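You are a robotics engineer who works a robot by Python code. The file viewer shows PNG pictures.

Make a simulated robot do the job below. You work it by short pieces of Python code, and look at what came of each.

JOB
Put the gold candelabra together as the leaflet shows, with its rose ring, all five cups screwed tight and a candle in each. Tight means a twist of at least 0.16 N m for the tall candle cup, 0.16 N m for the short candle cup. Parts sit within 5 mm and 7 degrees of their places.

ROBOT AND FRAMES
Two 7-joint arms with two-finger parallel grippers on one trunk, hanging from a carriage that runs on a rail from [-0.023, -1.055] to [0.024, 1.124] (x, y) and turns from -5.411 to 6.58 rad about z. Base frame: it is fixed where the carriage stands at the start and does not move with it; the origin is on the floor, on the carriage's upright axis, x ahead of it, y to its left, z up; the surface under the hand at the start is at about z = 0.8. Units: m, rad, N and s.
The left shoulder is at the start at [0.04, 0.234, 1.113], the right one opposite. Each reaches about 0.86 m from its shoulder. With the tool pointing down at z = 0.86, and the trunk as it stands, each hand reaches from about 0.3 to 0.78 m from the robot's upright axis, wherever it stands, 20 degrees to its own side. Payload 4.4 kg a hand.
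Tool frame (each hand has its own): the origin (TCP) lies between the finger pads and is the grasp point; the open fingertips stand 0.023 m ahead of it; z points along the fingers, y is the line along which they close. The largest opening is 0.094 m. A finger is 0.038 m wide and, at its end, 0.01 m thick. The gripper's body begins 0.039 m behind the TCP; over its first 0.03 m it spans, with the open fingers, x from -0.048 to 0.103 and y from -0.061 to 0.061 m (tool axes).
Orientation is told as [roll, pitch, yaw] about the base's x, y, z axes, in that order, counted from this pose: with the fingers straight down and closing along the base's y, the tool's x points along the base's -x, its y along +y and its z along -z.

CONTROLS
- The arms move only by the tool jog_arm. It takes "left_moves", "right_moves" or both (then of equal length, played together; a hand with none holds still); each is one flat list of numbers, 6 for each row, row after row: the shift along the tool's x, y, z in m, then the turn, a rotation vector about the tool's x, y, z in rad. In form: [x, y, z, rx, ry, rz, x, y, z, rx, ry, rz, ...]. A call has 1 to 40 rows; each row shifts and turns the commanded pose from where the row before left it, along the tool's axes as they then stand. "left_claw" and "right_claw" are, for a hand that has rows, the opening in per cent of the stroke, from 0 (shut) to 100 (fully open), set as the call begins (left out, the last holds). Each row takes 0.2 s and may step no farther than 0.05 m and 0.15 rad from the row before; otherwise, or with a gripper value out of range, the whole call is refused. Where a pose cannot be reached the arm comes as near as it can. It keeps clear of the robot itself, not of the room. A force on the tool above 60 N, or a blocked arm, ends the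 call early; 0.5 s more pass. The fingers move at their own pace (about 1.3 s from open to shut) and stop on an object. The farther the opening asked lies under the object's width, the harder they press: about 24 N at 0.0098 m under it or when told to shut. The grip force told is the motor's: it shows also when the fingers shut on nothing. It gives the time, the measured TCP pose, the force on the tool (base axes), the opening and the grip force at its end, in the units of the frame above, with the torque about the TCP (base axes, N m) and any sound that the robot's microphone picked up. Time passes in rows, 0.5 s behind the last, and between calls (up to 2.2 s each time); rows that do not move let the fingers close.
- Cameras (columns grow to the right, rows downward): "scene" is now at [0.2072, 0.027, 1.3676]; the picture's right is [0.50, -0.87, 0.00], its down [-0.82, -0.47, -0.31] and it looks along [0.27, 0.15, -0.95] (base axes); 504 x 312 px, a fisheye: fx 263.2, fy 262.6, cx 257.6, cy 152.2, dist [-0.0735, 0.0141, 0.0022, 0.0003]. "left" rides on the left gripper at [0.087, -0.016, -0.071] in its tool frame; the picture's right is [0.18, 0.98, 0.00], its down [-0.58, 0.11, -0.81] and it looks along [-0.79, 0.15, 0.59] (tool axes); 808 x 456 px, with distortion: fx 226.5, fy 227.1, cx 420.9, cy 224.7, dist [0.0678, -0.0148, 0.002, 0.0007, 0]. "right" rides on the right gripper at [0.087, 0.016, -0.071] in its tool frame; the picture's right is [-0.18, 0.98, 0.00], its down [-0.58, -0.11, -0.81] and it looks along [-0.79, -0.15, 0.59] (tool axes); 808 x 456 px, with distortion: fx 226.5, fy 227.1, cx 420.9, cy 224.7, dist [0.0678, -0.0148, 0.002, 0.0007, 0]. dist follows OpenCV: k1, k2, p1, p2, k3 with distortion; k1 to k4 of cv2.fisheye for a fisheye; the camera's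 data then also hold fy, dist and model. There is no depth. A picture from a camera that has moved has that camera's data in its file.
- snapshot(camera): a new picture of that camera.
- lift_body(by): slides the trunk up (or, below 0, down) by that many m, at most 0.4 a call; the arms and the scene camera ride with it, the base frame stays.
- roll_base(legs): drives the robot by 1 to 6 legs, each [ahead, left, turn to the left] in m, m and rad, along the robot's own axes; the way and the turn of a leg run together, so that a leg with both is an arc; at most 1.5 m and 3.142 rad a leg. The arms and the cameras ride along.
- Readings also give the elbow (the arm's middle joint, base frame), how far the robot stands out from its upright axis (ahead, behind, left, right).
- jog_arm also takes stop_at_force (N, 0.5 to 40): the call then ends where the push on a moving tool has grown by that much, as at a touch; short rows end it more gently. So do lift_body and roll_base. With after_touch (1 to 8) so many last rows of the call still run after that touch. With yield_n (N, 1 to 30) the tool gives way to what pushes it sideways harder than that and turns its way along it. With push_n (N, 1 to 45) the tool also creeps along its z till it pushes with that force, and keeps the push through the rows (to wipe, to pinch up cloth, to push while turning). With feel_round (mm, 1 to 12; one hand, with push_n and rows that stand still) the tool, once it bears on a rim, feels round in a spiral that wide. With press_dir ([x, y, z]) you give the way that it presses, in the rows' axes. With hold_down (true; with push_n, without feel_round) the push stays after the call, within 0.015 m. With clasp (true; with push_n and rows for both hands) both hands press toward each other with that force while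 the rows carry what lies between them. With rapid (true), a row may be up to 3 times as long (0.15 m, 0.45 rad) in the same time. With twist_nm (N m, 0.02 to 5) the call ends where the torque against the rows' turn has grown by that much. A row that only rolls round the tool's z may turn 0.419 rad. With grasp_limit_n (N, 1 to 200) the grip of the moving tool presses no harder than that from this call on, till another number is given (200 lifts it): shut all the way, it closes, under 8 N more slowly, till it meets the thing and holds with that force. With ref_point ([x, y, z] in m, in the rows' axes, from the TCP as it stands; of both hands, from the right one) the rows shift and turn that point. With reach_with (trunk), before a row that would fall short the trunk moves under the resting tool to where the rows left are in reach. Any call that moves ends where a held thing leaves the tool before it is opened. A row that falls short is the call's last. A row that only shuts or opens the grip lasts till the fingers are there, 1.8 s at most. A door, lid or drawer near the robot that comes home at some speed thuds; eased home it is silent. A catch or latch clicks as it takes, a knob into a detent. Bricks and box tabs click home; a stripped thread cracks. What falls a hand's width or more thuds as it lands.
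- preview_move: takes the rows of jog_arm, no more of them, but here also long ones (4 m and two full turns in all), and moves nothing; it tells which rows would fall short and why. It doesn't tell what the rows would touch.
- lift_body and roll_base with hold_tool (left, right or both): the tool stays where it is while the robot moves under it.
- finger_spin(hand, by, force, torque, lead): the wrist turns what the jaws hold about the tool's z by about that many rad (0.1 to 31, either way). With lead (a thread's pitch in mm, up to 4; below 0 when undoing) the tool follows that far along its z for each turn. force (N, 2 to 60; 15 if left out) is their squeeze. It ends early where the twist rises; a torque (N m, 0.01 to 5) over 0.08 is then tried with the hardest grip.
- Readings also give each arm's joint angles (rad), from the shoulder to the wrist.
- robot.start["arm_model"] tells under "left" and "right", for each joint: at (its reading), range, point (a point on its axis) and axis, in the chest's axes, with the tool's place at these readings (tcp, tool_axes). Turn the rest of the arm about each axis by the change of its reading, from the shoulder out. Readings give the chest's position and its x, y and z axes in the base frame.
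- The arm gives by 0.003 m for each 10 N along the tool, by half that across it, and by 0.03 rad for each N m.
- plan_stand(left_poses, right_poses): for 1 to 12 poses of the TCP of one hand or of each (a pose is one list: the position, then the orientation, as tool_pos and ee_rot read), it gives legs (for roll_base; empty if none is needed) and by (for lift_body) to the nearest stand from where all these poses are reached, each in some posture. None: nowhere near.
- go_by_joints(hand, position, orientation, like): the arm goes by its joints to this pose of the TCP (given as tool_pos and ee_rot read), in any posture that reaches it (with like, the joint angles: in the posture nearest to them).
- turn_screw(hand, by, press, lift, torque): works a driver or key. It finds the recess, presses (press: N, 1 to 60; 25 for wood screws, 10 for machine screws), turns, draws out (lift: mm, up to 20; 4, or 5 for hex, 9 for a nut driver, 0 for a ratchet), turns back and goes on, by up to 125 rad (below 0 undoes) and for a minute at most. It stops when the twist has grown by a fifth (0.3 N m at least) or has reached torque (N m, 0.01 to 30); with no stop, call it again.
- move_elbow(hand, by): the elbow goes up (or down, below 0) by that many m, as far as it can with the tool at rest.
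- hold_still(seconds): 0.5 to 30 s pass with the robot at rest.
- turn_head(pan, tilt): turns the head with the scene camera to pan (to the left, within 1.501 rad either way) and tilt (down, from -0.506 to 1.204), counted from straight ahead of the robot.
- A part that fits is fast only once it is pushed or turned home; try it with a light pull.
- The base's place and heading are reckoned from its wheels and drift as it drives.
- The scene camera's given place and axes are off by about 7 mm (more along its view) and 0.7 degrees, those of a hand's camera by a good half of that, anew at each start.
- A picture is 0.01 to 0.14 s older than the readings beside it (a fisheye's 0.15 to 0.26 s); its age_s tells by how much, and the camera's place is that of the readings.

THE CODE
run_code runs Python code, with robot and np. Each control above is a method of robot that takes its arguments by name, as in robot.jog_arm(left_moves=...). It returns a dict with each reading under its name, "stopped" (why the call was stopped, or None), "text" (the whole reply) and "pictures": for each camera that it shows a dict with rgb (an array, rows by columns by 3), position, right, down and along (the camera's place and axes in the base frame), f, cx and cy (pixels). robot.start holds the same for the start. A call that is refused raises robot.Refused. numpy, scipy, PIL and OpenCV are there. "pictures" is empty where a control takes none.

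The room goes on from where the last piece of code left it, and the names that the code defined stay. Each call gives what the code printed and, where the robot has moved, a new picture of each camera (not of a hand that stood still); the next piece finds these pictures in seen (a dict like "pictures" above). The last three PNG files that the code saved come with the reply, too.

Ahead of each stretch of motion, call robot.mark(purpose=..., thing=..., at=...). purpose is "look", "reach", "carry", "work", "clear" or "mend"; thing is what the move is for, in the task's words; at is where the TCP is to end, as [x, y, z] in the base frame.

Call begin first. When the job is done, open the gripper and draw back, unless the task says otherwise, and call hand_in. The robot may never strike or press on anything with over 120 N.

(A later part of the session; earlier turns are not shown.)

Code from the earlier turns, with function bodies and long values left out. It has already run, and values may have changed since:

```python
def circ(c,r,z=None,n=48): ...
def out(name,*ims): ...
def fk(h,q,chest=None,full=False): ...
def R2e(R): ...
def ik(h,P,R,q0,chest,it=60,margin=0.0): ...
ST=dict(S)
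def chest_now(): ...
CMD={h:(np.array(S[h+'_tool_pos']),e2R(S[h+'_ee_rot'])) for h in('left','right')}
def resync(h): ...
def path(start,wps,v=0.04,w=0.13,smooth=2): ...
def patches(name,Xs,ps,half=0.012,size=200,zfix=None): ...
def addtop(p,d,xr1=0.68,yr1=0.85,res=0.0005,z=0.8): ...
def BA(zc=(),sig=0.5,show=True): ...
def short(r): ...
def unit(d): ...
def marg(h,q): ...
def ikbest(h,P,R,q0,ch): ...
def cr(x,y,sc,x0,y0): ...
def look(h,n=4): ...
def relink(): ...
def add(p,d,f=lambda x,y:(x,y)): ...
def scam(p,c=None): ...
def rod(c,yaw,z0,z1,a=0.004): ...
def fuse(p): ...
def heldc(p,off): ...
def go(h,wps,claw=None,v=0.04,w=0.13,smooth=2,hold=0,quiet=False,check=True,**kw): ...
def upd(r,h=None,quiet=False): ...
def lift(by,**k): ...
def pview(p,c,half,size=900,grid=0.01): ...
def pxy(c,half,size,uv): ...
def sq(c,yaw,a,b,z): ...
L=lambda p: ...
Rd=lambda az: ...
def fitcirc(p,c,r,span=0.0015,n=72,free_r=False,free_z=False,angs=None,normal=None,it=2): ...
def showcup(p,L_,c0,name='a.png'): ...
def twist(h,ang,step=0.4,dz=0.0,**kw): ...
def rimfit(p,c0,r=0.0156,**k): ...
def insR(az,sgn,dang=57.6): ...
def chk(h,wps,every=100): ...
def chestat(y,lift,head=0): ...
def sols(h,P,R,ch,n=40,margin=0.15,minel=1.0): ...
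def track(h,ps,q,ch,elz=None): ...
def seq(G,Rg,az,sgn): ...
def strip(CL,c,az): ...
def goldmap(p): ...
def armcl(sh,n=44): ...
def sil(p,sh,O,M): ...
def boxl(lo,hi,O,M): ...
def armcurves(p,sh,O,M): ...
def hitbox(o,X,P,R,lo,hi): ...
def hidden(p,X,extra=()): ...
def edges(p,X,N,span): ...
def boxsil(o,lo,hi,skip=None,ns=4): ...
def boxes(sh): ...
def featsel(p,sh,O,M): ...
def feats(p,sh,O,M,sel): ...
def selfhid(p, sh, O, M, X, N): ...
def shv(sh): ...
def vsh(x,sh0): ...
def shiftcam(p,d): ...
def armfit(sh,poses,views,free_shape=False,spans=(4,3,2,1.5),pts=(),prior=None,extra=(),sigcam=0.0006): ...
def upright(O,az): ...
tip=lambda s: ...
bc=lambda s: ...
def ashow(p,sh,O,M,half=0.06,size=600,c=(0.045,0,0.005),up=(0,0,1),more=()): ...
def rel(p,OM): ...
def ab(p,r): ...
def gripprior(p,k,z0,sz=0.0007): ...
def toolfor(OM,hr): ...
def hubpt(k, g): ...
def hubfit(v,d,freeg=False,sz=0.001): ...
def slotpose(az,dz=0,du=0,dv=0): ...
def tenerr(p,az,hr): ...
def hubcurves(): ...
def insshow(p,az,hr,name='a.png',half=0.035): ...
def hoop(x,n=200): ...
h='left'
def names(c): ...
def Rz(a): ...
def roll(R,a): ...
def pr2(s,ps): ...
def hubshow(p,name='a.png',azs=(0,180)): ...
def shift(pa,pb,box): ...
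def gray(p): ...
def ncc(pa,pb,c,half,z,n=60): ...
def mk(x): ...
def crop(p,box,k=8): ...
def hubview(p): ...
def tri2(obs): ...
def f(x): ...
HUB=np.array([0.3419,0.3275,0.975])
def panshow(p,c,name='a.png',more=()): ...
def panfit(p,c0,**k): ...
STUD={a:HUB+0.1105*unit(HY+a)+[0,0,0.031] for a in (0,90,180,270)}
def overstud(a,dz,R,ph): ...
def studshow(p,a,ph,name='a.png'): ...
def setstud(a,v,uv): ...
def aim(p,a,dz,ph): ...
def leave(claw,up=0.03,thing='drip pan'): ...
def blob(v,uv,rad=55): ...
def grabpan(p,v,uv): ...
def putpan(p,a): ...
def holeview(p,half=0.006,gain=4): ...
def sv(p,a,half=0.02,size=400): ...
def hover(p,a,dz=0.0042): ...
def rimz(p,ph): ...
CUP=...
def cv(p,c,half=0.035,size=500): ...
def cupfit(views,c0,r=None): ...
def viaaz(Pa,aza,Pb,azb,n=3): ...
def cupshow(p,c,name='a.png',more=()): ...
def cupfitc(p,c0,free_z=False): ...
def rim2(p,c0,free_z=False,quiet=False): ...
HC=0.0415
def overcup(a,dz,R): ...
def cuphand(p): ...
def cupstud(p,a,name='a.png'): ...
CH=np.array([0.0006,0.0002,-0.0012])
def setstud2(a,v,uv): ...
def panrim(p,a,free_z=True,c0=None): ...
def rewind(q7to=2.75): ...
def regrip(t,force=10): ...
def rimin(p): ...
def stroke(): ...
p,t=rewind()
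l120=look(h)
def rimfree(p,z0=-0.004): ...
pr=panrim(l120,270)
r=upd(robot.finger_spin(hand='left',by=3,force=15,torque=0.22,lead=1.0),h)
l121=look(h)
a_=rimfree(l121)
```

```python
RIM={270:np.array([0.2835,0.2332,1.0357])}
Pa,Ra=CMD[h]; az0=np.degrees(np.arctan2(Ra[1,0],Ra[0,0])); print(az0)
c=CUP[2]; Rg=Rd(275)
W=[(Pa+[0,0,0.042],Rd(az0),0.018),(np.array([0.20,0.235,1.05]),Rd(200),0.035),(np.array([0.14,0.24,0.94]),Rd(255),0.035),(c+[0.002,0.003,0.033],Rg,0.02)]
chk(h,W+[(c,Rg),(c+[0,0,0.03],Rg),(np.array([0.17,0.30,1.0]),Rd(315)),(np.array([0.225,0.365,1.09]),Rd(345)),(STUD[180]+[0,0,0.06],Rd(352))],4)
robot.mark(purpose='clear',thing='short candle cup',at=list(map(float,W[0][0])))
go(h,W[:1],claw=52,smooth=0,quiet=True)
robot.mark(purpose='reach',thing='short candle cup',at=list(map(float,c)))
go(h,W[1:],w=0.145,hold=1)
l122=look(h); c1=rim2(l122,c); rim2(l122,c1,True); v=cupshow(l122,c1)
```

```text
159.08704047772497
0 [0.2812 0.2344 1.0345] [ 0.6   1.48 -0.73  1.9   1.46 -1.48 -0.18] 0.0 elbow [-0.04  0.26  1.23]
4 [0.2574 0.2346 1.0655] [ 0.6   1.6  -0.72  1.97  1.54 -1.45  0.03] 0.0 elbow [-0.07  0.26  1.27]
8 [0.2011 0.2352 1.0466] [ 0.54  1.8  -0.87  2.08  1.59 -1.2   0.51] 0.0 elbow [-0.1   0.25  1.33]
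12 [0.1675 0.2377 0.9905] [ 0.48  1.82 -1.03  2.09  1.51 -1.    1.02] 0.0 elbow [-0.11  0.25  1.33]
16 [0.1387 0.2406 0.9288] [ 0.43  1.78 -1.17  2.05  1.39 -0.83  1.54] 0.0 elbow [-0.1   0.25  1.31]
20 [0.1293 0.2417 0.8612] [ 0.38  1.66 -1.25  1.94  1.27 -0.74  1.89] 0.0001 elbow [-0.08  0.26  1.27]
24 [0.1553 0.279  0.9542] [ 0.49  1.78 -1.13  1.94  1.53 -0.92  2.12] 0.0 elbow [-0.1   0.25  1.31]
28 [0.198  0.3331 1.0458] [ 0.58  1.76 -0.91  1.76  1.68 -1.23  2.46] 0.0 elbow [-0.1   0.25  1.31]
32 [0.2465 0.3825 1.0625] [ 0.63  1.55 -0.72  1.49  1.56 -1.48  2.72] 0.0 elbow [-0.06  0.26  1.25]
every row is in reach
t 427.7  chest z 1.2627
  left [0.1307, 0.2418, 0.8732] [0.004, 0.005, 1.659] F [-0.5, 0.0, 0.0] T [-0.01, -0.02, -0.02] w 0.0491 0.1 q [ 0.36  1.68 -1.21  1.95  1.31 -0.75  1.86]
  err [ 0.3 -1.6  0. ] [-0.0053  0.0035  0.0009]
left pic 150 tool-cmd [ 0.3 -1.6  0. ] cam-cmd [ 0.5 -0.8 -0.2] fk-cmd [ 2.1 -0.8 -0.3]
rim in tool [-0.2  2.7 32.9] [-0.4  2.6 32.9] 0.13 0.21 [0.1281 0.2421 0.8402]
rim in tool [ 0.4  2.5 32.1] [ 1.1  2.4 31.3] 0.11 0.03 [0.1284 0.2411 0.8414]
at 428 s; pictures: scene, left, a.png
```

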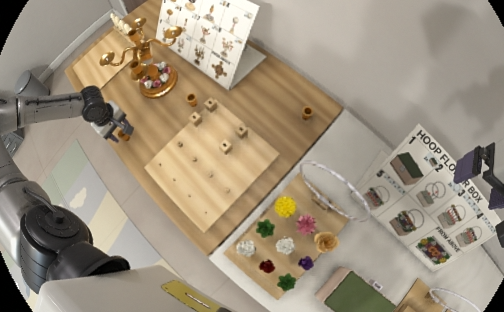

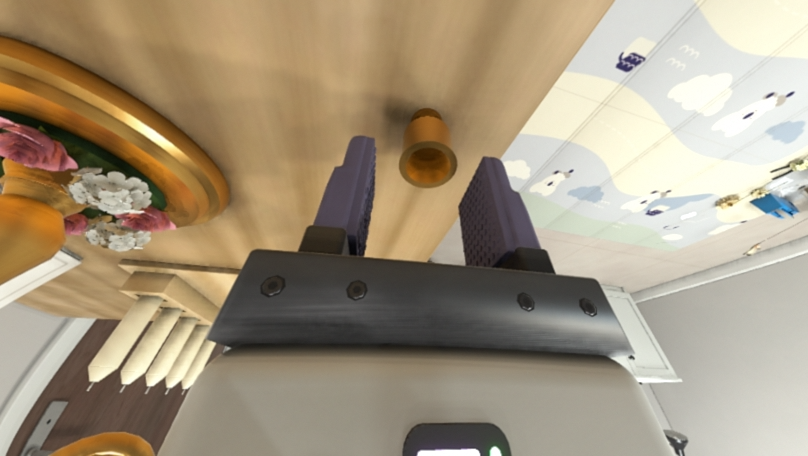

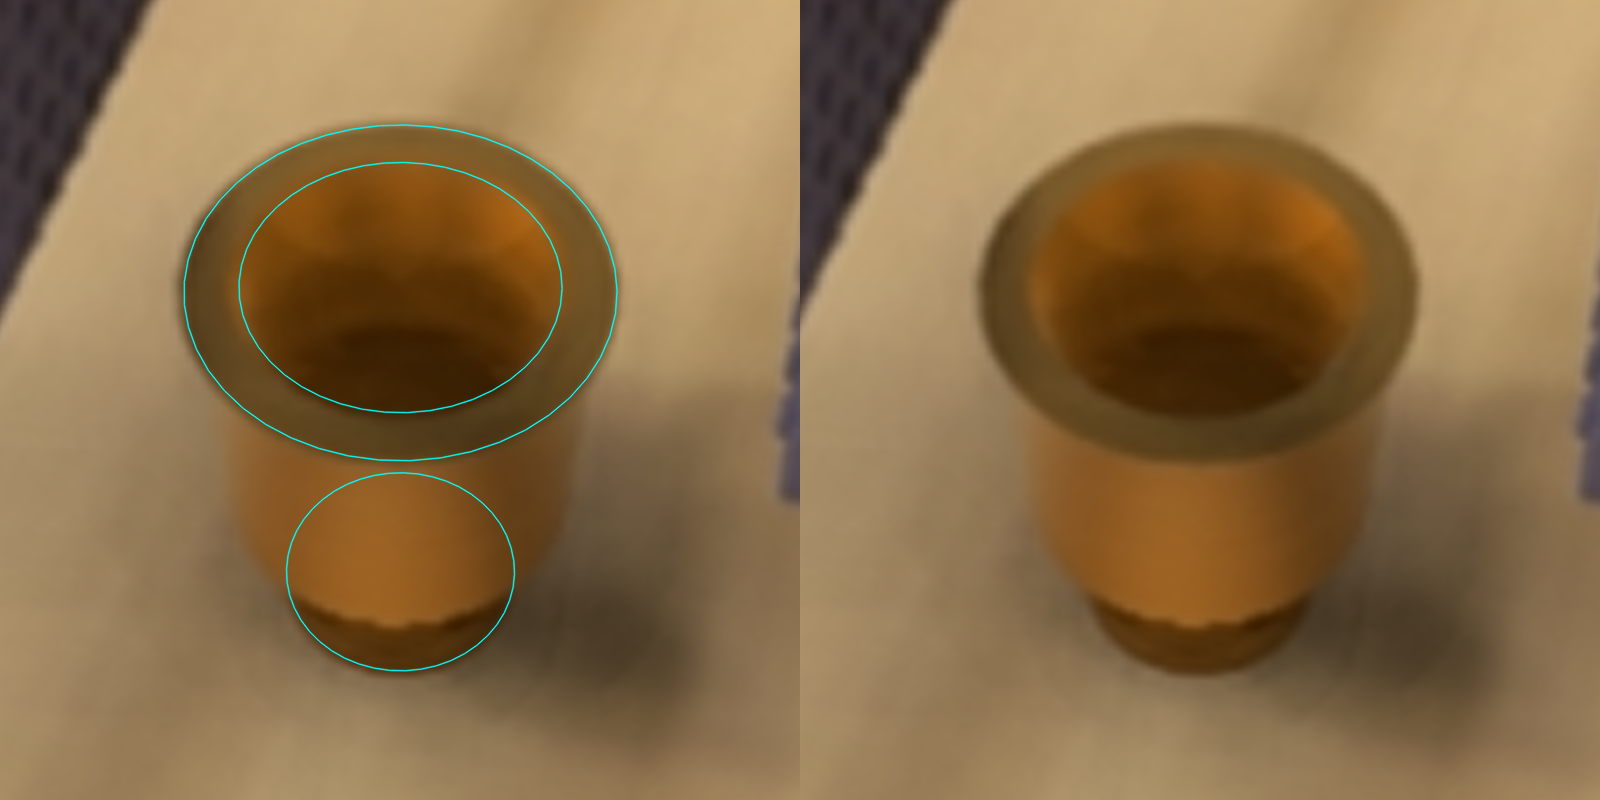

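```python
def grabcup(p,c1,Rg):
    global CH
    comp=CMD[h][0]-p['P']
    go(h,[(c1+comp+[0,0,0.014],Rg,0.014),(c1+comp+[0,0,-0.001],Rg,0.008)],claw=44,hold=1,quiet=True)
    q=look(h); c2=rim2(q,c1); c3=rim2(q,c2,True); t=q['R'].T@((c2+c3)/2-q['P'])
    Pa,Ra=CMD[h]; d=np.clip(np.array([t[0]-0.0003,t[1]-0.0002,0]),-0.003,0.003)
    if np.linalg.norm(d)>0.0009: go(h,[(Pa+Ra@d,Ra,0.002)],smooth=0,claw=0,hold=4,grasp_limit_n=15,quiet=True); t=t-d
    else: upd(robot.jog_arm(left_moves=[0]*6,left_claw=0,grasp_limit_n=15),h,quiet=True)
    print('grip',ST['left_gripper_width'],ST['left_gripper_force']); assert 0.026<ST['left_gripper_width']<0.033
    CH=np.array([t[0],0.0002,t[2]]); print('CH',CH*1000)
grabcup(l122,c1+[0,-0.0005,0],Rg)
Pa,Ra=CMD[h]; Rs=Rd(353); Ph=overcup(180,0.022,Rs)
W=[(Pa+[0,0,0.03],Ra,0.012),(np.array([0.132,0.26,0.96]),Rd(290),0.035),(np.array([0.16,0.31,1.075]),Rd(322),0.035),(Ph+[-0.012,-0.01,0.014],Rs,0.025),(Ph+[0.001,0.003,0],Rs,0.01)]
robot.mark(purpose='carry',thing='short candle cup',at=list(map(float,overcup(180,-0.007,Rs))))
go(h,W,hold=1)
l123=look(h); print(rimin(l123)); va,vb=cupstud(l123,180); pr0=panrim(l123,180); pr0f=panrim(l123,180,False)
```

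```text
left pic 151 tool-cmd [0.5 0.4 0.8] cam-cmd [ 1.8 -0.8  0.3] fk-cmd [2.3 0.1 0.3]
rim in tool [ 1.   0.1 -0.3] [ 1.   0.1 -0.3] 0.12 0.14 [0.1287 0.2415 0.8402]
rim in tool [ 2.2 -0.  -1.3] [ 2.   0.1 -1.1] 0.06 0.04 [0.1289 0.2404 0.8411]
grip 0.029 14.1
CH [ 0.3     0.2    -0.7633]
t 434.3  chest z 1.2627
  left [0.2469, 0.3845, 1.0653] [-0.001, -0.006, 3.025] F [-0.1, 0.0, -0.3] T [0.01, -0.02, 0.02] w 0.029 14.3 q [ 0.52  1.53 -0.58  1.47  1.54 -1.52  2.74]
  err [-0.3 -1.2  0.1] [0.0017 0.0058 0.0056]
left pic 152 tool-cmd [-0.3 -1.2  0.1] cam-cmd [ 0.4 -0.2  1.1] fk-cmd [ 0.  -0.1 -0.3]
rim in tool [-0.9  0.4 -0.8] [-0.8  0.6 -0.8] 0.17 0.28
[-0.0008  0.0005 -0.0008]
foot - stud mm [ 0.9  2.3 22.6] in tool [  0.5  -2.4 -22.6]
pan rim - stud [-1.   2.6 -3.1] 0.05
pan rim - stud [-2.1  2.4 -6.2] 0.1
at 434 s; pictures: scene, left, a.png
```

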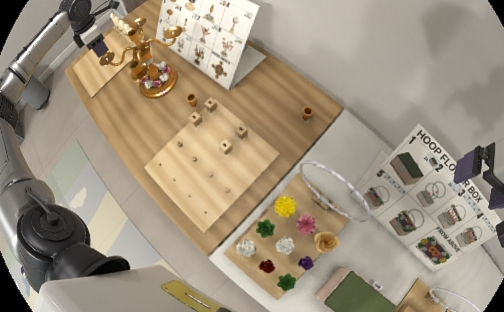

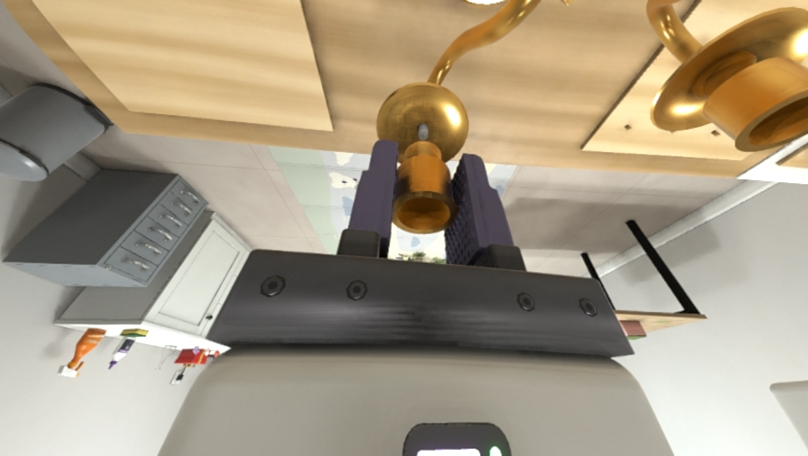

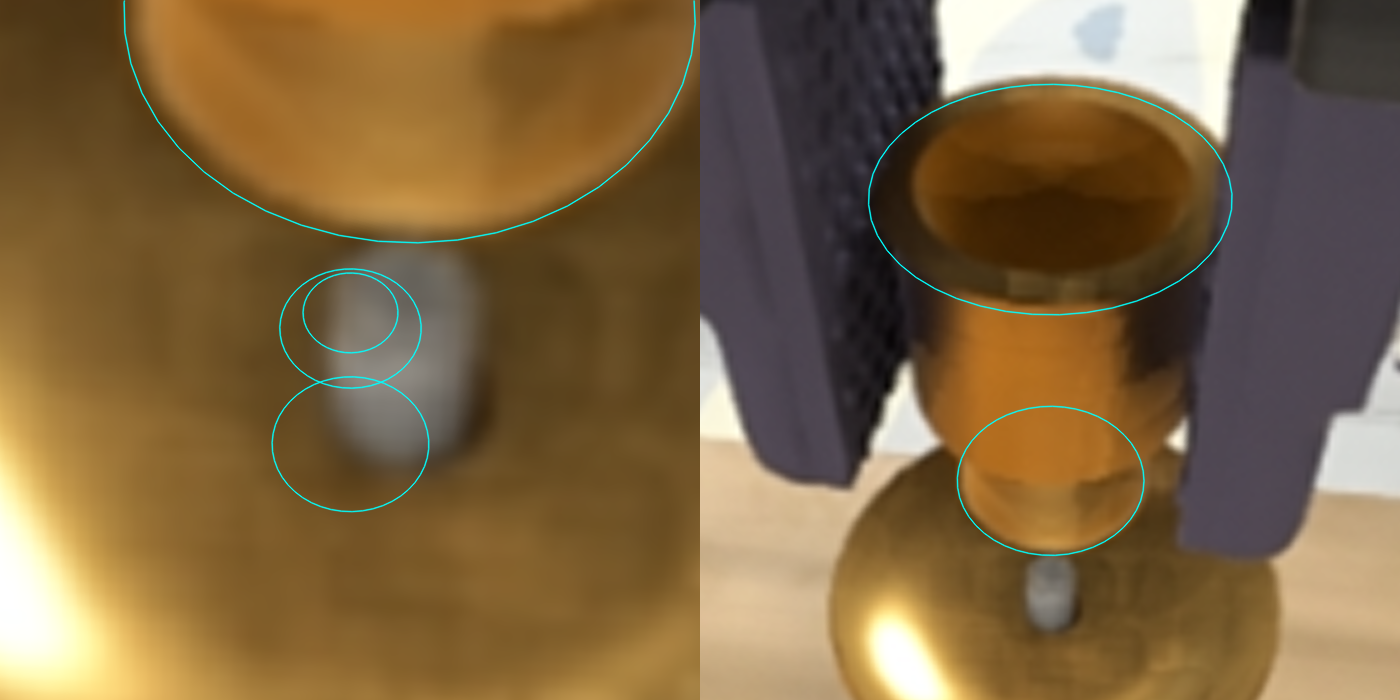

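```python
CH=np.array([-0.0001,0.0003,-0.0014])
STUD[180][2]=1.005
setstud2(180,va,(400,411))
pr0=panrim(l123,180); pr0f=panrim(l123,180,False); o0,o0f=pr0-STUD[180],pr0f-STUD[180]
def tohover(p,a):
    Pc_,Rc=aim(p,a,0.0025,CH+[0,0,HC])
    go(h,[(Pc_+[0,0,0.006],Rc,0.008),(Pc_,Rc,0.004)],hold=1,quiet=True)
    q=look(h); cupstud(q,a); p1=panrim(q,a); p1f=panrim(q,a,False)
    S=((p1-o0)+(p1f-o0f))/2; e=S-heldc(q,CH+[0,0,HC]); print('stud by pan - foot',np.round(1000*e,1)); return q,e
l124,e=tohover(l123,180)
```

```text
stud 180 [0.2461 0.3847 1.005 ] moved [-0.4  2.2  0. ]
pan rim - stud [-0.6  0.5 -5.6] 0.06
pan rim - stud [-0.8  0.4 -6.2] 0.05
left pic 153 tool-cmd [-0.6 -0.6  0.2] cam-cmd [ 0.4 -0.   0.2] fk-cmd [ 0.4 -0.2  0.4]
foot - stud mm [-0.2  0.5  2.1] in tool [-0.2 -0.4 -2.1]
pan rim - stud [-0.9  1.3 -7.4] 0.04
pan rim - stud [-0.4  1.3 -6.2] 0.08
stud by pan - foot [ 0.2  0.4 -3. ]
at 436 s; pictures: scene, left, a.png
```

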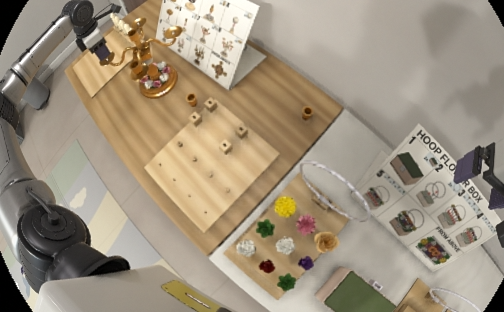

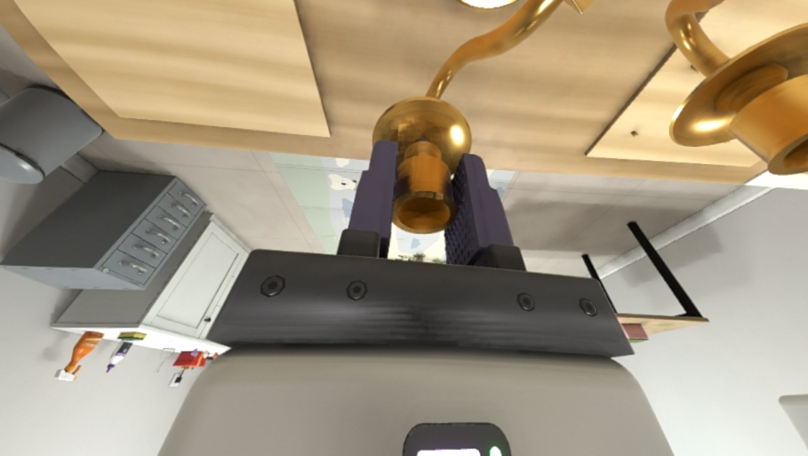

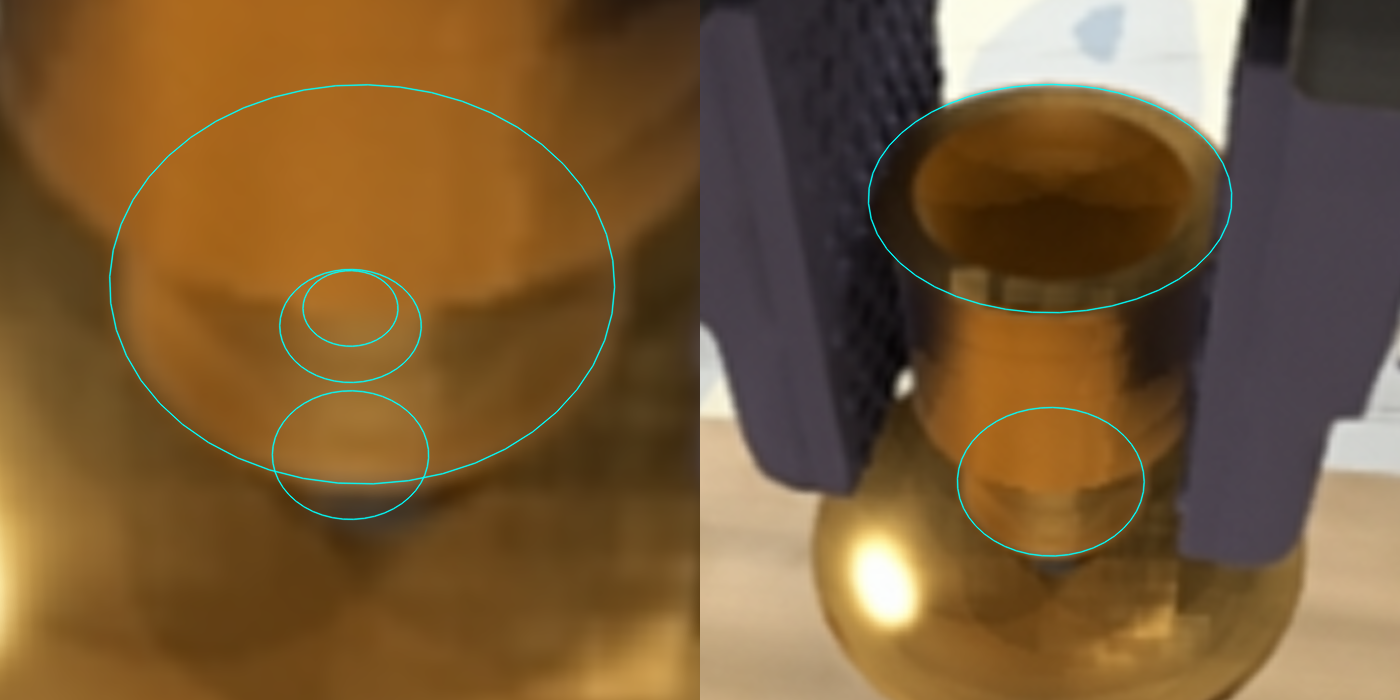

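```python
def onstud(e,a):
    Pa,Ra=CMD[h]; P1=Pa+np.r_[0.8*e[:2],-0.0012]
    r=go(h,[(P1,Ra,0.0015),(np.r_[P1[:2],Pa[2]+e[2]-0.0105],Ra,0.002)],smooth=0,stop_at_force=3)
    q=look(h); d=(heldc(q,CH+[0,0,HC])-STUD[a])[2]; print('foot below tip mm',round(-d*1000,1)); return q,-d
def stroke(): return twist(h,ST['left_joint angles'][6]+2.8,push_n=2.5,twist_nm=0.1,grasp_limit_n=10)
l125,dep=onstud(e,180)
if dep>0.005:
    robot.mark(purpose='work',thing='short candle cup',at=list(map(float,CMD[h][0]-[0,0,0.003])))
    r=stroke(); p,t=rewind(); a_=rimfree(p,-0.0015); cupshow(p,a_)
```

```text
t 438.2 STOP stopped in row 7 (left hand): the force on the tool changed by as much as was asked; the commanded pose now li chest z 1.2626
  left [0.2474, 0.3863, 1.0359] [0.003, -0.003, 3.022] F [0.1, -0.8, 1.6] T [0.05, 0.09, 0.01] w 0.0289 13.9 q [ 0.48  1.52 -0.61  1.45  1.54 -1.45  2.73]
  err [0.8 0.3 0. ] [-0.0026  0.0033  0.0026]
left pic 154 tool-cmd [0.8 0.3 0. ] cam-cmd [0.2 0.6 0.7] fk-cmd [-0.1  1.5  1.2]
foot below tip mm 8.9
t 442.1  chest z 1.2627
  left [0.2472, 0.3865, 1.0362] [0.004, -0.003, -2.507] F [1.8, -0.8, 2.0] T [-0.07, -0.07, 0.03] w 0.0289 9.3 q [ 0.44  1.52 -0.56  1.45  1.54 -1.44 -2.8 ]
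t 446.5  chest z 1.2627
  left [0.2456, 0.3866, 1.0345] [0.002, -0.001, 3.047] F [1.0, 0.7, 0.0] T [-0.05, -0.01, 0.0] w 0.04 0.1 q [ 0.39  1.51 -0.51  1.45  1.53 -1.45  2.75]
left pic 155 tool-cmd [-1.   0.6 -1.7] cam-cmd [-0.5 -0.6 -3.4] fk-cmd [-0.6  0.4 -1.8]
rim in tool [-1.8  0.4 -1.4] [-2.2  0.3 -1.4] 0.19 0.24
rim in tool [ 0.7  0.3 -3.5] [ 1.   0.2 -3.7] 0.06 0.06 [0.2465 0.3857 1.0371] [0.2469 0.3857 1.0374]
at 446 s; pictures: scene, left, a.png
```

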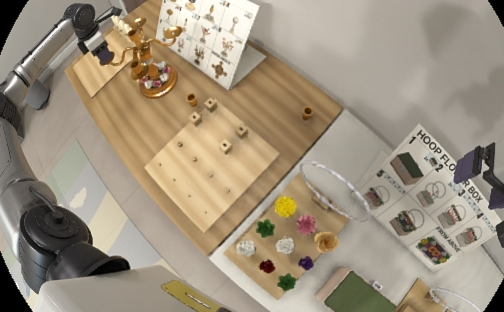

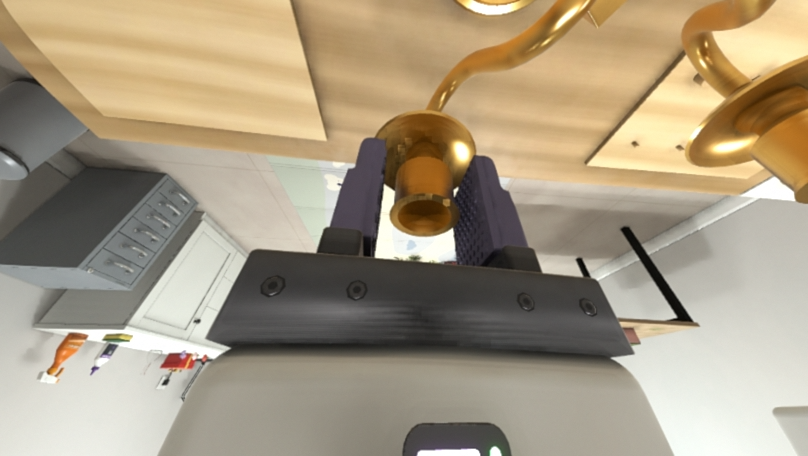

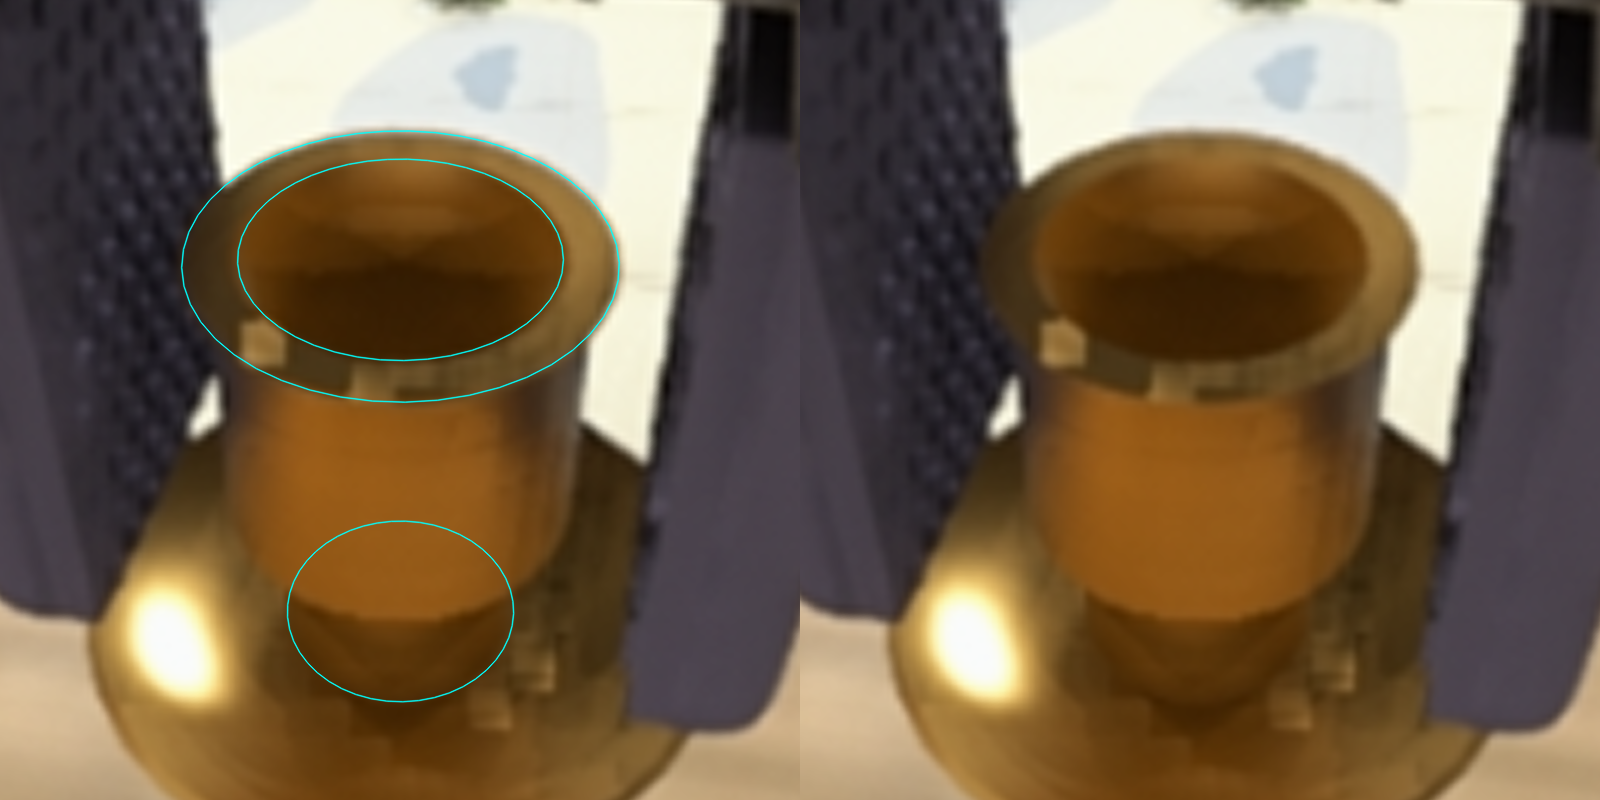

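```python
def rimin(p):
    best=None
    for dx,z0 in ((-0.002,-0.002),(0,-0.002),(0.002,-0.002),(0,-0.005)):
        a,_,ea=fitcirc(p,heldc(p,np.array([dx,0,z0])),0.0121,span=0.003,it=3,free_z=True)
        if best is None or ea<best[1]: best=(a,ea)
    a=best[0]; b,_,eb=fitcirc(p,a,0.0158,span=0.0013,it=2,free_z=True)
    ta,tb=p['R'].T@(a-p['P']),p['R'].T@(b-p['P']); print('rim in tool',np.round(1000*ta,1),np.round(1000*tb,1),round(best[1],2),round(eb,2),'world',np.round((a+b)/2,4)); return (ta+tb)/2
def regrip(t,force=10):
    Pa,Ra=CMD[h]; d=np.clip(np.array([t[0]-0.0005,t[1]-0.0002,0.7*(t[2]+0.0018)]),-0.003,0.003)
    if np.linalg.norm(d)>0.0008: go(h,[(Pa+Ra@d,Ra,0.002)],smooth=0,claw=0,hold=4,grasp_limit_n=force,quiet=True)
    else: upd(robot.jog_arm(left_moves=[0]*6,left_claw=0,grasp_limit_n=force),h,quiet=True)
    print('grip',ST['left_gripper_width'],ST['left_gripper_force'],'F',ST['left_ft_force'])
def screw(t,n=3):
    for k in range(n):
        regrip(t); r=stroke()
        if r['stopped']: return r
        if np.hypot(*ST['left_ft_force'][:2])>5: print('side force'); return r
        if k<n-1: p,t=rewind()
    return r
r=screw(rimin(p),3)
l126=look(h); t=rimin(l126); cupshow(l126,heldc(l126,t))
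```

```text
rim in tool [ 0.6  0.3 -3.5] [ 1.   0.2 -3.7] 0.06 0.06 world [0.2467 0.3857 1.0373]
grip 0.0293 8.9 F [-0.2, 0.5, 0.8]
t 451.5  chest z 1.2627
  left [0.2468, 0.3864, 1.0339] [0.002, 0.001, -2.509] F [1.1, 0.1, 2.7] T [-0.02, -0.05, 0.01] w 0.029 9.1 q [ 0.36  1.51 -0.49  1.45  1.53 -1.44 -2.8 ]
t 455.5  chest z 1.2627
  left [0.2467, 0.3858, 1.0329] [0.003, 0.001, 3.055] F [0.1, -0.7, 0.5] T [-0.01, 0.04, 0.01] w 0.039 0.1 q [ 0.33  1.5  -0.43  1.45  1.52 -1.46  2.76]
left pic 156 tool-cmd [-0.2 -0.1 -1. ] cam-cmd [ 0.3  0.6 -0.1] fk-cmd [-0.1  1.2 -0.6]
rim in tool [ 0.7  0.8 -3.9] [ 1.   0.7 -4. ] 0.06 0.05 world [0.2477 0.3853 1.0373]
grip 0.0295 9.2 F [1.1, 0.2, 0.5]
t 460.5  chest z 1.2627
  left [0.2473, 0.386, 1.0331] [0.0, 0.004, -2.509] F [0.7, 0.1, 3.5] T [-0.03, -0.08, 0.03] w 0.0295 9.0 q [ 0.32  1.5  -0.43  1.45  1.52 -1.45 -2.81]
t 464.5  chest z 1.2627
  left [0.2461, 0.3854, 1.0311] [0.0, -0.003, 3.052] F [-0.2, 0.6, -0.6] T [-0.01, -0.02, -0.01] w 0.0395 0.1 q [ 0.27  1.49 -0.38  1.46  1.51 -1.46  2.76]
left pic 157 tool-cmd [-1.   0.1 -2. ] cam-cmd [-0.3 -0.3  0. ] fk-cmd [-0.5  0.3 -2. ]
rim in tool [ 0.3 -0.5 -4.7] [ 0.8 -0.7 -5. ] 0.05 0.07 world [0.2471 0.3858 1.037 ]
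grip 0.0304 9.7 F [1.0, 0.2, -0.4]
t 468.0 STOP stopped in row 8 (left hand): the torque grew by the amount asked; the commanded pose is now the measured one chest z 1.2626
  left [0.2468, 0.3868, 1.0327] [-0.001, 0.001, 0.722] F [-0.8, -0.4, 0.8] T [-0.04, 0.0, -0.02] w 0.0294 7.7 q [ 0.28  1.49 -0.38  1.45  1.51 -1.47  0.42]
left pic 158 tool-cmd [-0.5  0.7  0. ] cam-cmd [ 1.7 -0.4 -0.4] fk-cmd [-0.3  0.6 -0.2]
rim in tool [-1.6  0.1 -3.2] [-2.   0.  -2.8] 0.05 0.14 world [0.2492 0.3875 1.0355]
at 468 s; pictures: scene, left, a.png
```

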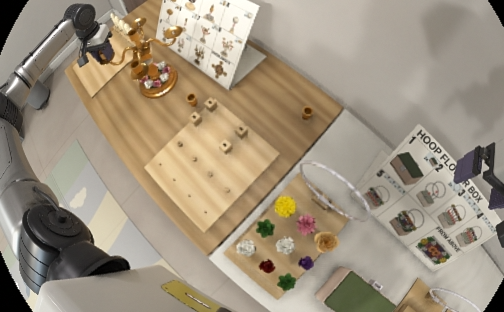

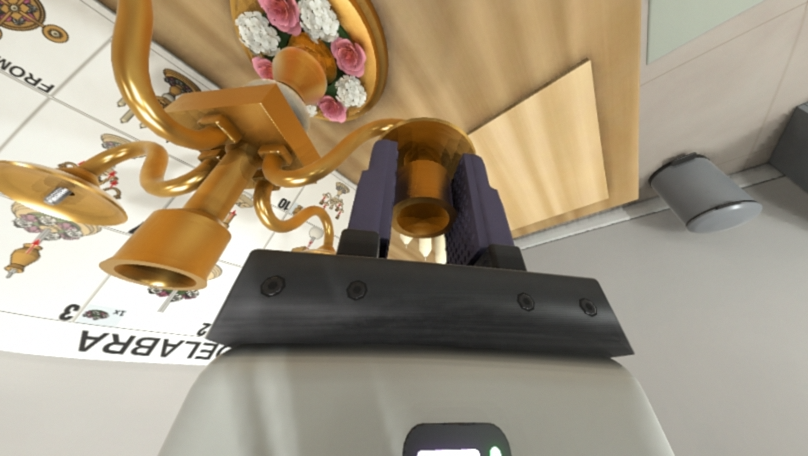

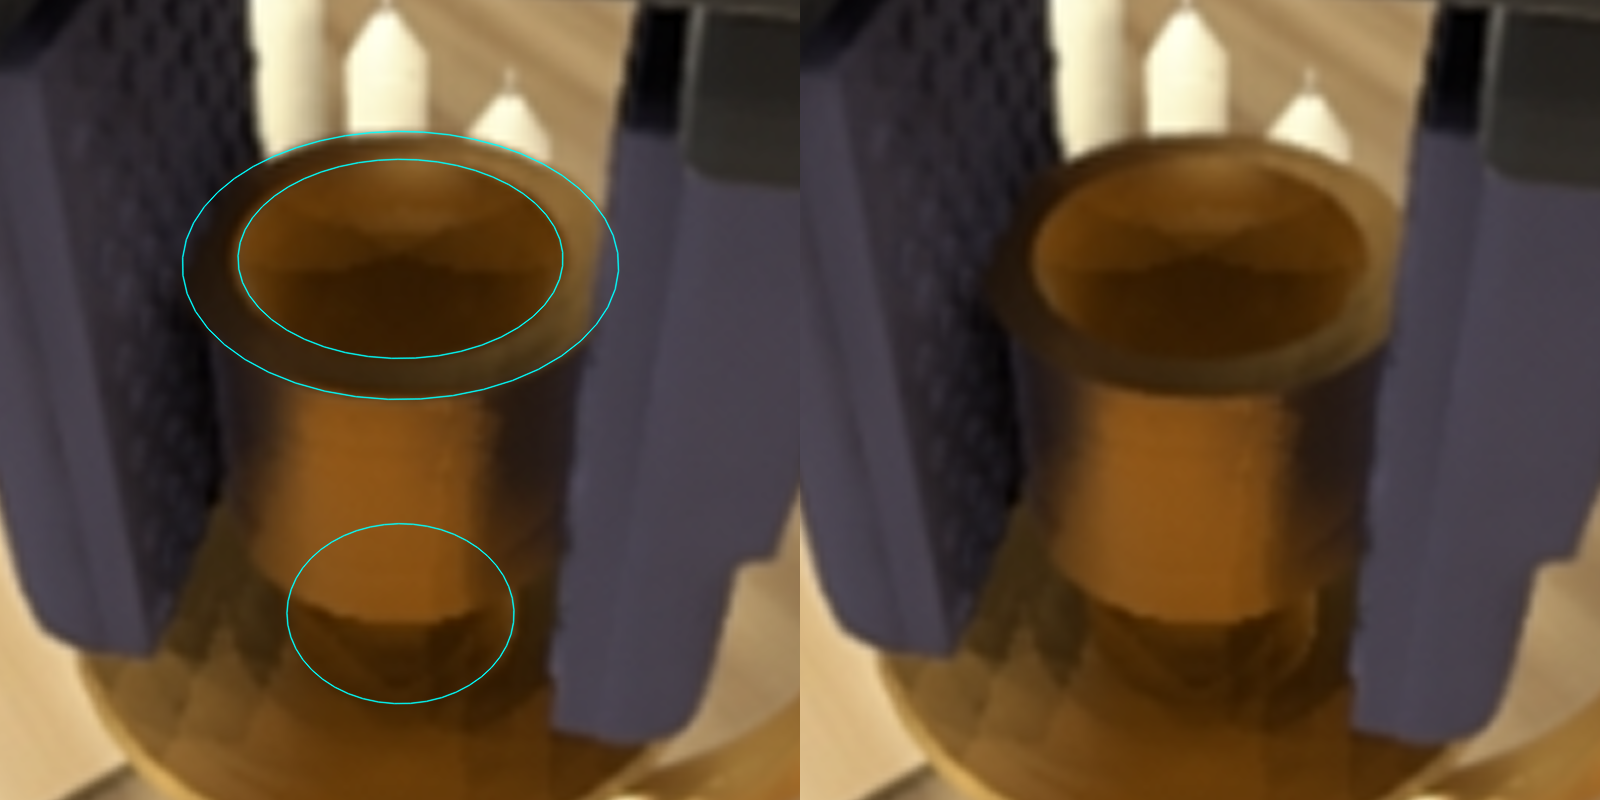

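```python
def tighten():
    r=upd(robot.finger_spin(hand='left',by=3,force=15,torque=0.22,lead=1.0),h); resync(h)
    p=look(h); t=rimin(p); cupshow(p,heldc(p,t)); return p,heldc(p,t)
l127,RIM[180]=tighten()
Pa,Ra=CMD[h]; az0=np.degrees(np.arctan2(Ra[1,0],Ra[0,0]))%360; print(az0)
c=CUP[3]; 
for azg in (220,260):
    Rg=Rd(azg)
    W=[(Pa+[0,0,0.045],Rd(az0),0.018),(np.array([0.26,0.26,1.09]),Rd(az0),0.035),(np.array([0.38,0.08,1.05]),Rd((az0+azg)/2),0.04),(np.array([0.52,-0.11,0.95]),Rd(azg),0.04),(c+[0.002,0.003,0.033],Rg,0.02)]
    chk(h,W+[(c,Rg),(c+[0,0,0.03],Rg),(np.array([0.50,-0.02,1.0]),Rd(azg+20)),(np.array([0.45,0.2,1.09]),Rd(325)),(STUD[0]+[0,0,0.06],Rd(337))],4)
```

```text
t 479.7 STOP the twist at the wrist rose to the torque asked for chest z 1.2627
  left [0.2483, 0.3879, 1.0336] [0.005, -0.002, 0.105] F [-0.1, 0.4, -1.0] T [0.01, -0.01, 0.04] w 0.0458 0.0 q [ 0.29  1.48 -0.38  1.45  1.49 -1.47 -0.19]
  >> fingers rolled: 0.367 | strokes: 2 | stopped: the twist at the wrist rose to the torque asked for
left pic 159 tool-cmd [0. 0. 0.] cam-cmd [ 0.4 -2.6  0.1] fk-cmd [-0.  -0.2 -0.2]
rim in tool [ 1.1 -1.7 -1.4] [ 2.1 -1.8 -2.2] 0.04 0.07 world [0.2471 0.3847 1.0354]
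186.01605684887363
0 [0.2483 0.3879 1.0383] [ 0.3   1.49 -0.38  1.45  1.5  -1.48 -0.19] 0.0 elbow [-0.05  0.26  1.23]
4 [0.2529 0.3377 1.0831] [ 0.29  1.6  -0.36  1.65  1.59 -1.5  -0.03] 0.0001 elbow [-0.06  0.26  1.27]
8 [0.2973 0.204  1.0776] [ 0.43  1.31 -0.31  1.96  1.39 -1.78  0.46] 0.0001 elbow [-0.02  0.26  1.18]
12 [0.3834 0.0759 1.046 ] [ 0.72  0.9  -0.59  1.96  1.18 -1.96  0.93] 0.0 elbow [0.1  0.2  1.09]
16 [ 0.4697 -0.0417  0.9859] [ 0.8   0.54 -0.77  1.73  0.94 -1.94  1.19] 0.0 elbow [0.2  0.11 1.05]
20 [ 0.5344 -0.122   0.923 ] [ 0.85  0.28 -0.87  1.39  0.79 -1.79  1.25] 0.0 elbow [0.25 0.03 1.03]
24 [ 0.559  -0.1453  0.8605] [ 0.84  0.18 -0.92  1.14  0.73 -1.62  1.19] 0.0002 elbow [ 0.26 -0.01  1.03]
28 [ 0.5183 -0.0595  0.9596] [ 0.83  0.4  -0.76  1.5   0.82 -1.89  1.43] 0.0 elbow [0.23 0.07 1.04]
32 [0.4892 0.0274 1.0194] [ 0.86  0.59 -0.68  1.62  0.97 -1.97  1.8 ] 0.0 elbow [0.2  0.13 1.07]
36 [0.4719 0.1035 1.0505] [ 0.88  0.72 -0.61  1.6   1.03 -1.99  2.18] 0.0 elbow [0.17 0.17 1.1 ]
40 [0.4546 0.1796 1.0817] [ 0.93  0.84 -0.58  1.51  1.09 -1.99  2.55] 0.0 elbow [0.15 0.2  1.13]
44 [0.4375 0.2706 1.0642] [ 0.9   0.91 -0.52  1.32  1.04 -1.91  2.64] 0.0002 elbow [0.13 0.21 1.13]
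every row is in reach
0 [0.2483 0.3879 1.0382] [ 0.3   1.49 -0.38  1.45  1.5  -1.48 -0.19] 0.0 elbow [-0.05  0.26  1.23]
4 [0.2528 0.3391 1.0829] [ 0.29  1.59 -0.36  1.64  1.59 -1.5  -0.03] 0.0001 elbow [-0.06  0.26  1.27]
8 [0.2955 0.2068 1.0782] [ 0.42  1.32 -0.3   1.96  1.4  -1.77  0.55] 0.0001 elbow [-0.02  0.26  1.18]
12 [0.3807 0.0799 1.0475] [ 0.71  0.91 -0.57  1.96  1.19 -1.97  1.27] 0.0 elbow [0.1  0.21 1.09]
16 [ 0.4659 -0.0366  0.9886] [ 0.79  0.55 -0.75  1.74  0.94 -1.95  1.74] 0.0 elbow [0.19 0.11 1.05]
20 [ 0.5325 -0.1204  0.9265] [ 0.83  0.28 -0.83  1.41  0.76 -1.82  1.94] 0.0 elbow [0.25 0.03 1.03]
24 [ 0.5594 -0.1456  0.8604] [ 0.83  0.16 -0.89  1.14  0.7  -1.64  1.87] 0.0 elbow [ 0.26 -0.01  1.03]
28 [ 0.522  -0.0675  0.9515] [ 0.81  0.36 -0.74  1.48  0.78 -1.89  2.09] 0.0 elbow [0.23 0.06 1.03]
32 [0.4825 0.0568 1.0314] [ 0.87  0.64 -0.65  1.62  0.99 -1.98  2.4 ] 0.0 elbow [0.19 0.15 1.08]
36 [0.4508 0.1984 1.0827] [ 0.93  0.86 -0.57  1.48  1.09 -1.97  2.63] 0.0 elbow [0.14 0.2  1.13]
39 [0.4375 0.2706 1.0642] [ 0.91  0.91 -0.54  1.32  1.05 -1.9   2.64] 0.0002 elbow [0.13 0.21 1.14]
every row is in reach
at 480 s; pictures: scene, left, a.png
```

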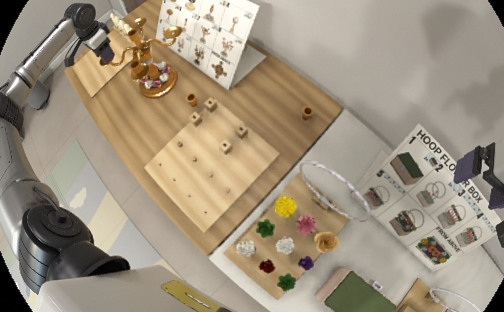

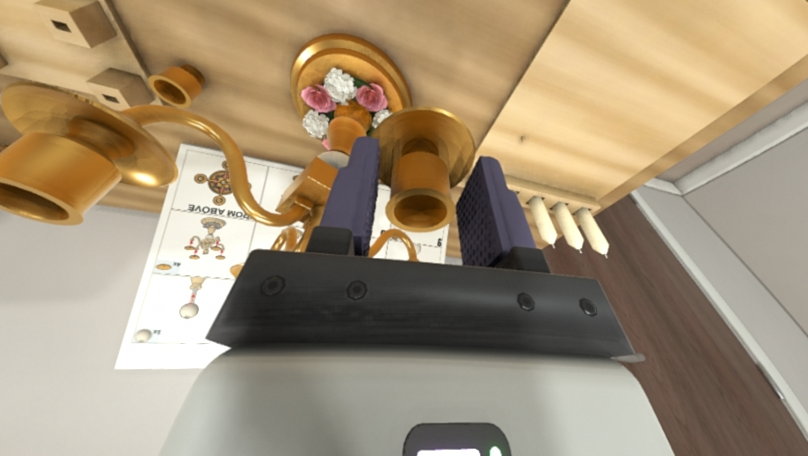

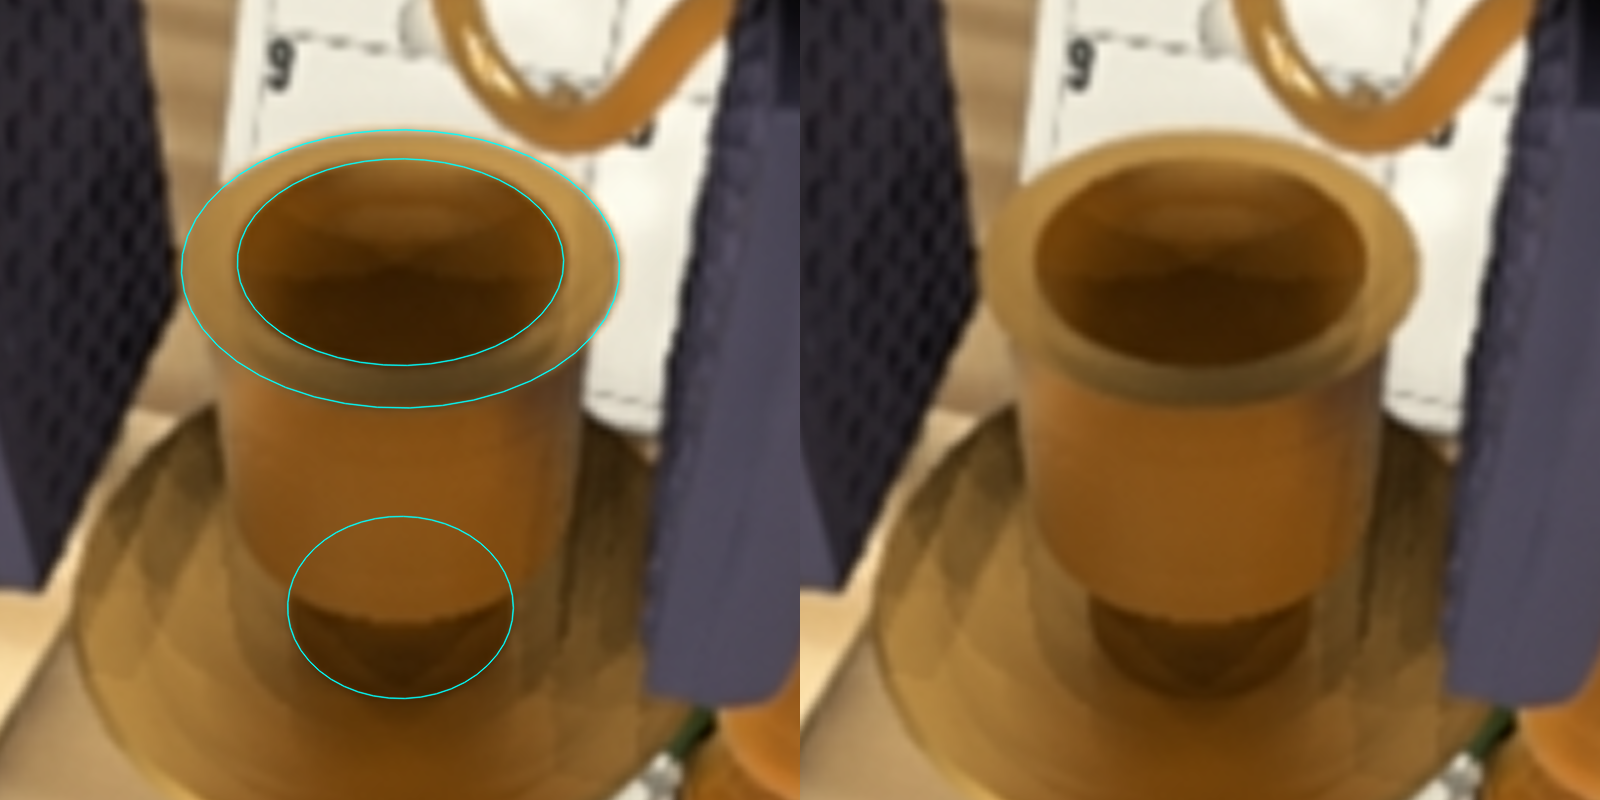

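```python
def obstacles(cups=(270,180),candles=()):
    O=[(HUB+[0,0,0.066],0.022,'tall')]
    for a in STUD:
        for k in range(8): O.append((STUD[a]+0.024*unit(45*k)+[0,0,-0.008],0.007,'pan%d'%a))
        O.append((STUD[a]+[0,0,-0.003],0.004,'stud%d'%a))
        if a in cups: O.append((STUD[a]+[0,0,0.02],0.02,'cup%d'%a))
    for a,top in candles:
        for z in np.arange(1.05,top,0.015): O.append((np.r_[(HUB if a is None else STUD[a])[:2],z],0.011,'candle%s'%a))
    return O
def segd(a,b,c): d=b-a; t=np.clip((c-a)@d/(d@d),0,1); return np.linalg.norm(a+t*d-c)
def clear(q,ch,O,hh='left'):
    P,R,pts,_=fk(hh,q,ch,True); segs=[(pts[2],pts[3],0.055,'upper'),(pts[3],pts[4],0.055,'elbow'),(pts[4],pts[5],0.045,'fore'),(pts[5],P-0.11*R[:,2],0.05,'wrist')]
    return min((segd(a,b,c)-r-rr,n,m) for a,b,r,n in segs for c,rr,m in O)
def simc(wps,O,q=None,start=None,every=4,ch=None):
    ps=path(start or CMD[h],wps); q=ST[h+'_joint angles'] if q is None else q; ch=ch or chest_now(); w=(9,)
    for i,(p,r) in enumerate(ps):
        q,e,pts=ik(h,p,r,q,ch,margin=0.02); cl=clear(q,ch,O); w=min(w,cl+(i,))
        if i%every==0 or i==len(ps)-1 or e>1e-3: print(i,p,np.round(q,2),round(e,4),'elbow',np.round(pts[3],2),round(cl[0],3),cl[1:])
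    print('worst',w); return q
O=obstacles()
c=CUP[1]; azg=265; Rg=Rd(azg)
W=[(Pa+[0,0,0.045],Rd(az0),0.018),(np.array([0.26,0.26,1.09]),Rd(az0+15),0.035),(np.array([0.33,0.13,1.06]),Rd(240),0.04),(np.array([0.358,0.14,0.95]),Rd(azg),0.04),(c+[0.002,0.003,0.033],Rg,0.02),(c,Rg)]
simc(W,O)
```

```text
0 [0.2483 0.3879 1.0382] [ 0.3   1.49 -0.38  1.45  1.5  -1.48 -0.19] 0.0 elbow [-0.05  0.26  1.23] 0.053 ('wrist', 'cup180')
4 [0.2527 0.3393 1.0829] [ 0.29  1.59 -0.36  1.64  1.59 -1.5   0.06] 0.0001 elbow [-0.06  0.26  1.27] 0.104 ('wrist', 'cup180')
8 [0.2816 0.2199 1.0807] [ 0.36  1.42 -0.3   1.96  1.46 -1.68  0.8 ] 0.0 elbow [-0.04  0.26  1.21] 0.097 ('wrist', 'cup270')
12 [0.3317 0.1346 1.0472] [ 0.54  1.09 -0.43  2.02  1.26 -1.88  1.5 ] 0.0 elbow [0.03 0.23 1.12] 0.101 ('fore', 'cup270')
16 [0.3592 0.1424 0.9339] [ 0.42  0.95 -0.49  1.82  1.03 -1.71  1.76] 0.0 elbow [0.04 0.21 1.07] 0.022 ('fore', 'cup270')
20 [0.3626 0.1494 0.8502] [ 0.36  0.88 -0.54  1.65  0.93 -1.55  1.68] 0.0 elbow [0.04 0.19 1.04] -0.006 ('fore', 'pan270')
21 [0.362  0.1485 0.8402] [ 0.36  0.87 -0.55  1.63  0.92 -1.53  1.67] 0.0001 elbow [0.04 0.18 1.03] -0.007 ('fore', 'pan270')
worst (np.float64(-0.006546125688609219), 'fore', 'pan270', 21)
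at 480 s; pictures: none, as the robot has not moved
```

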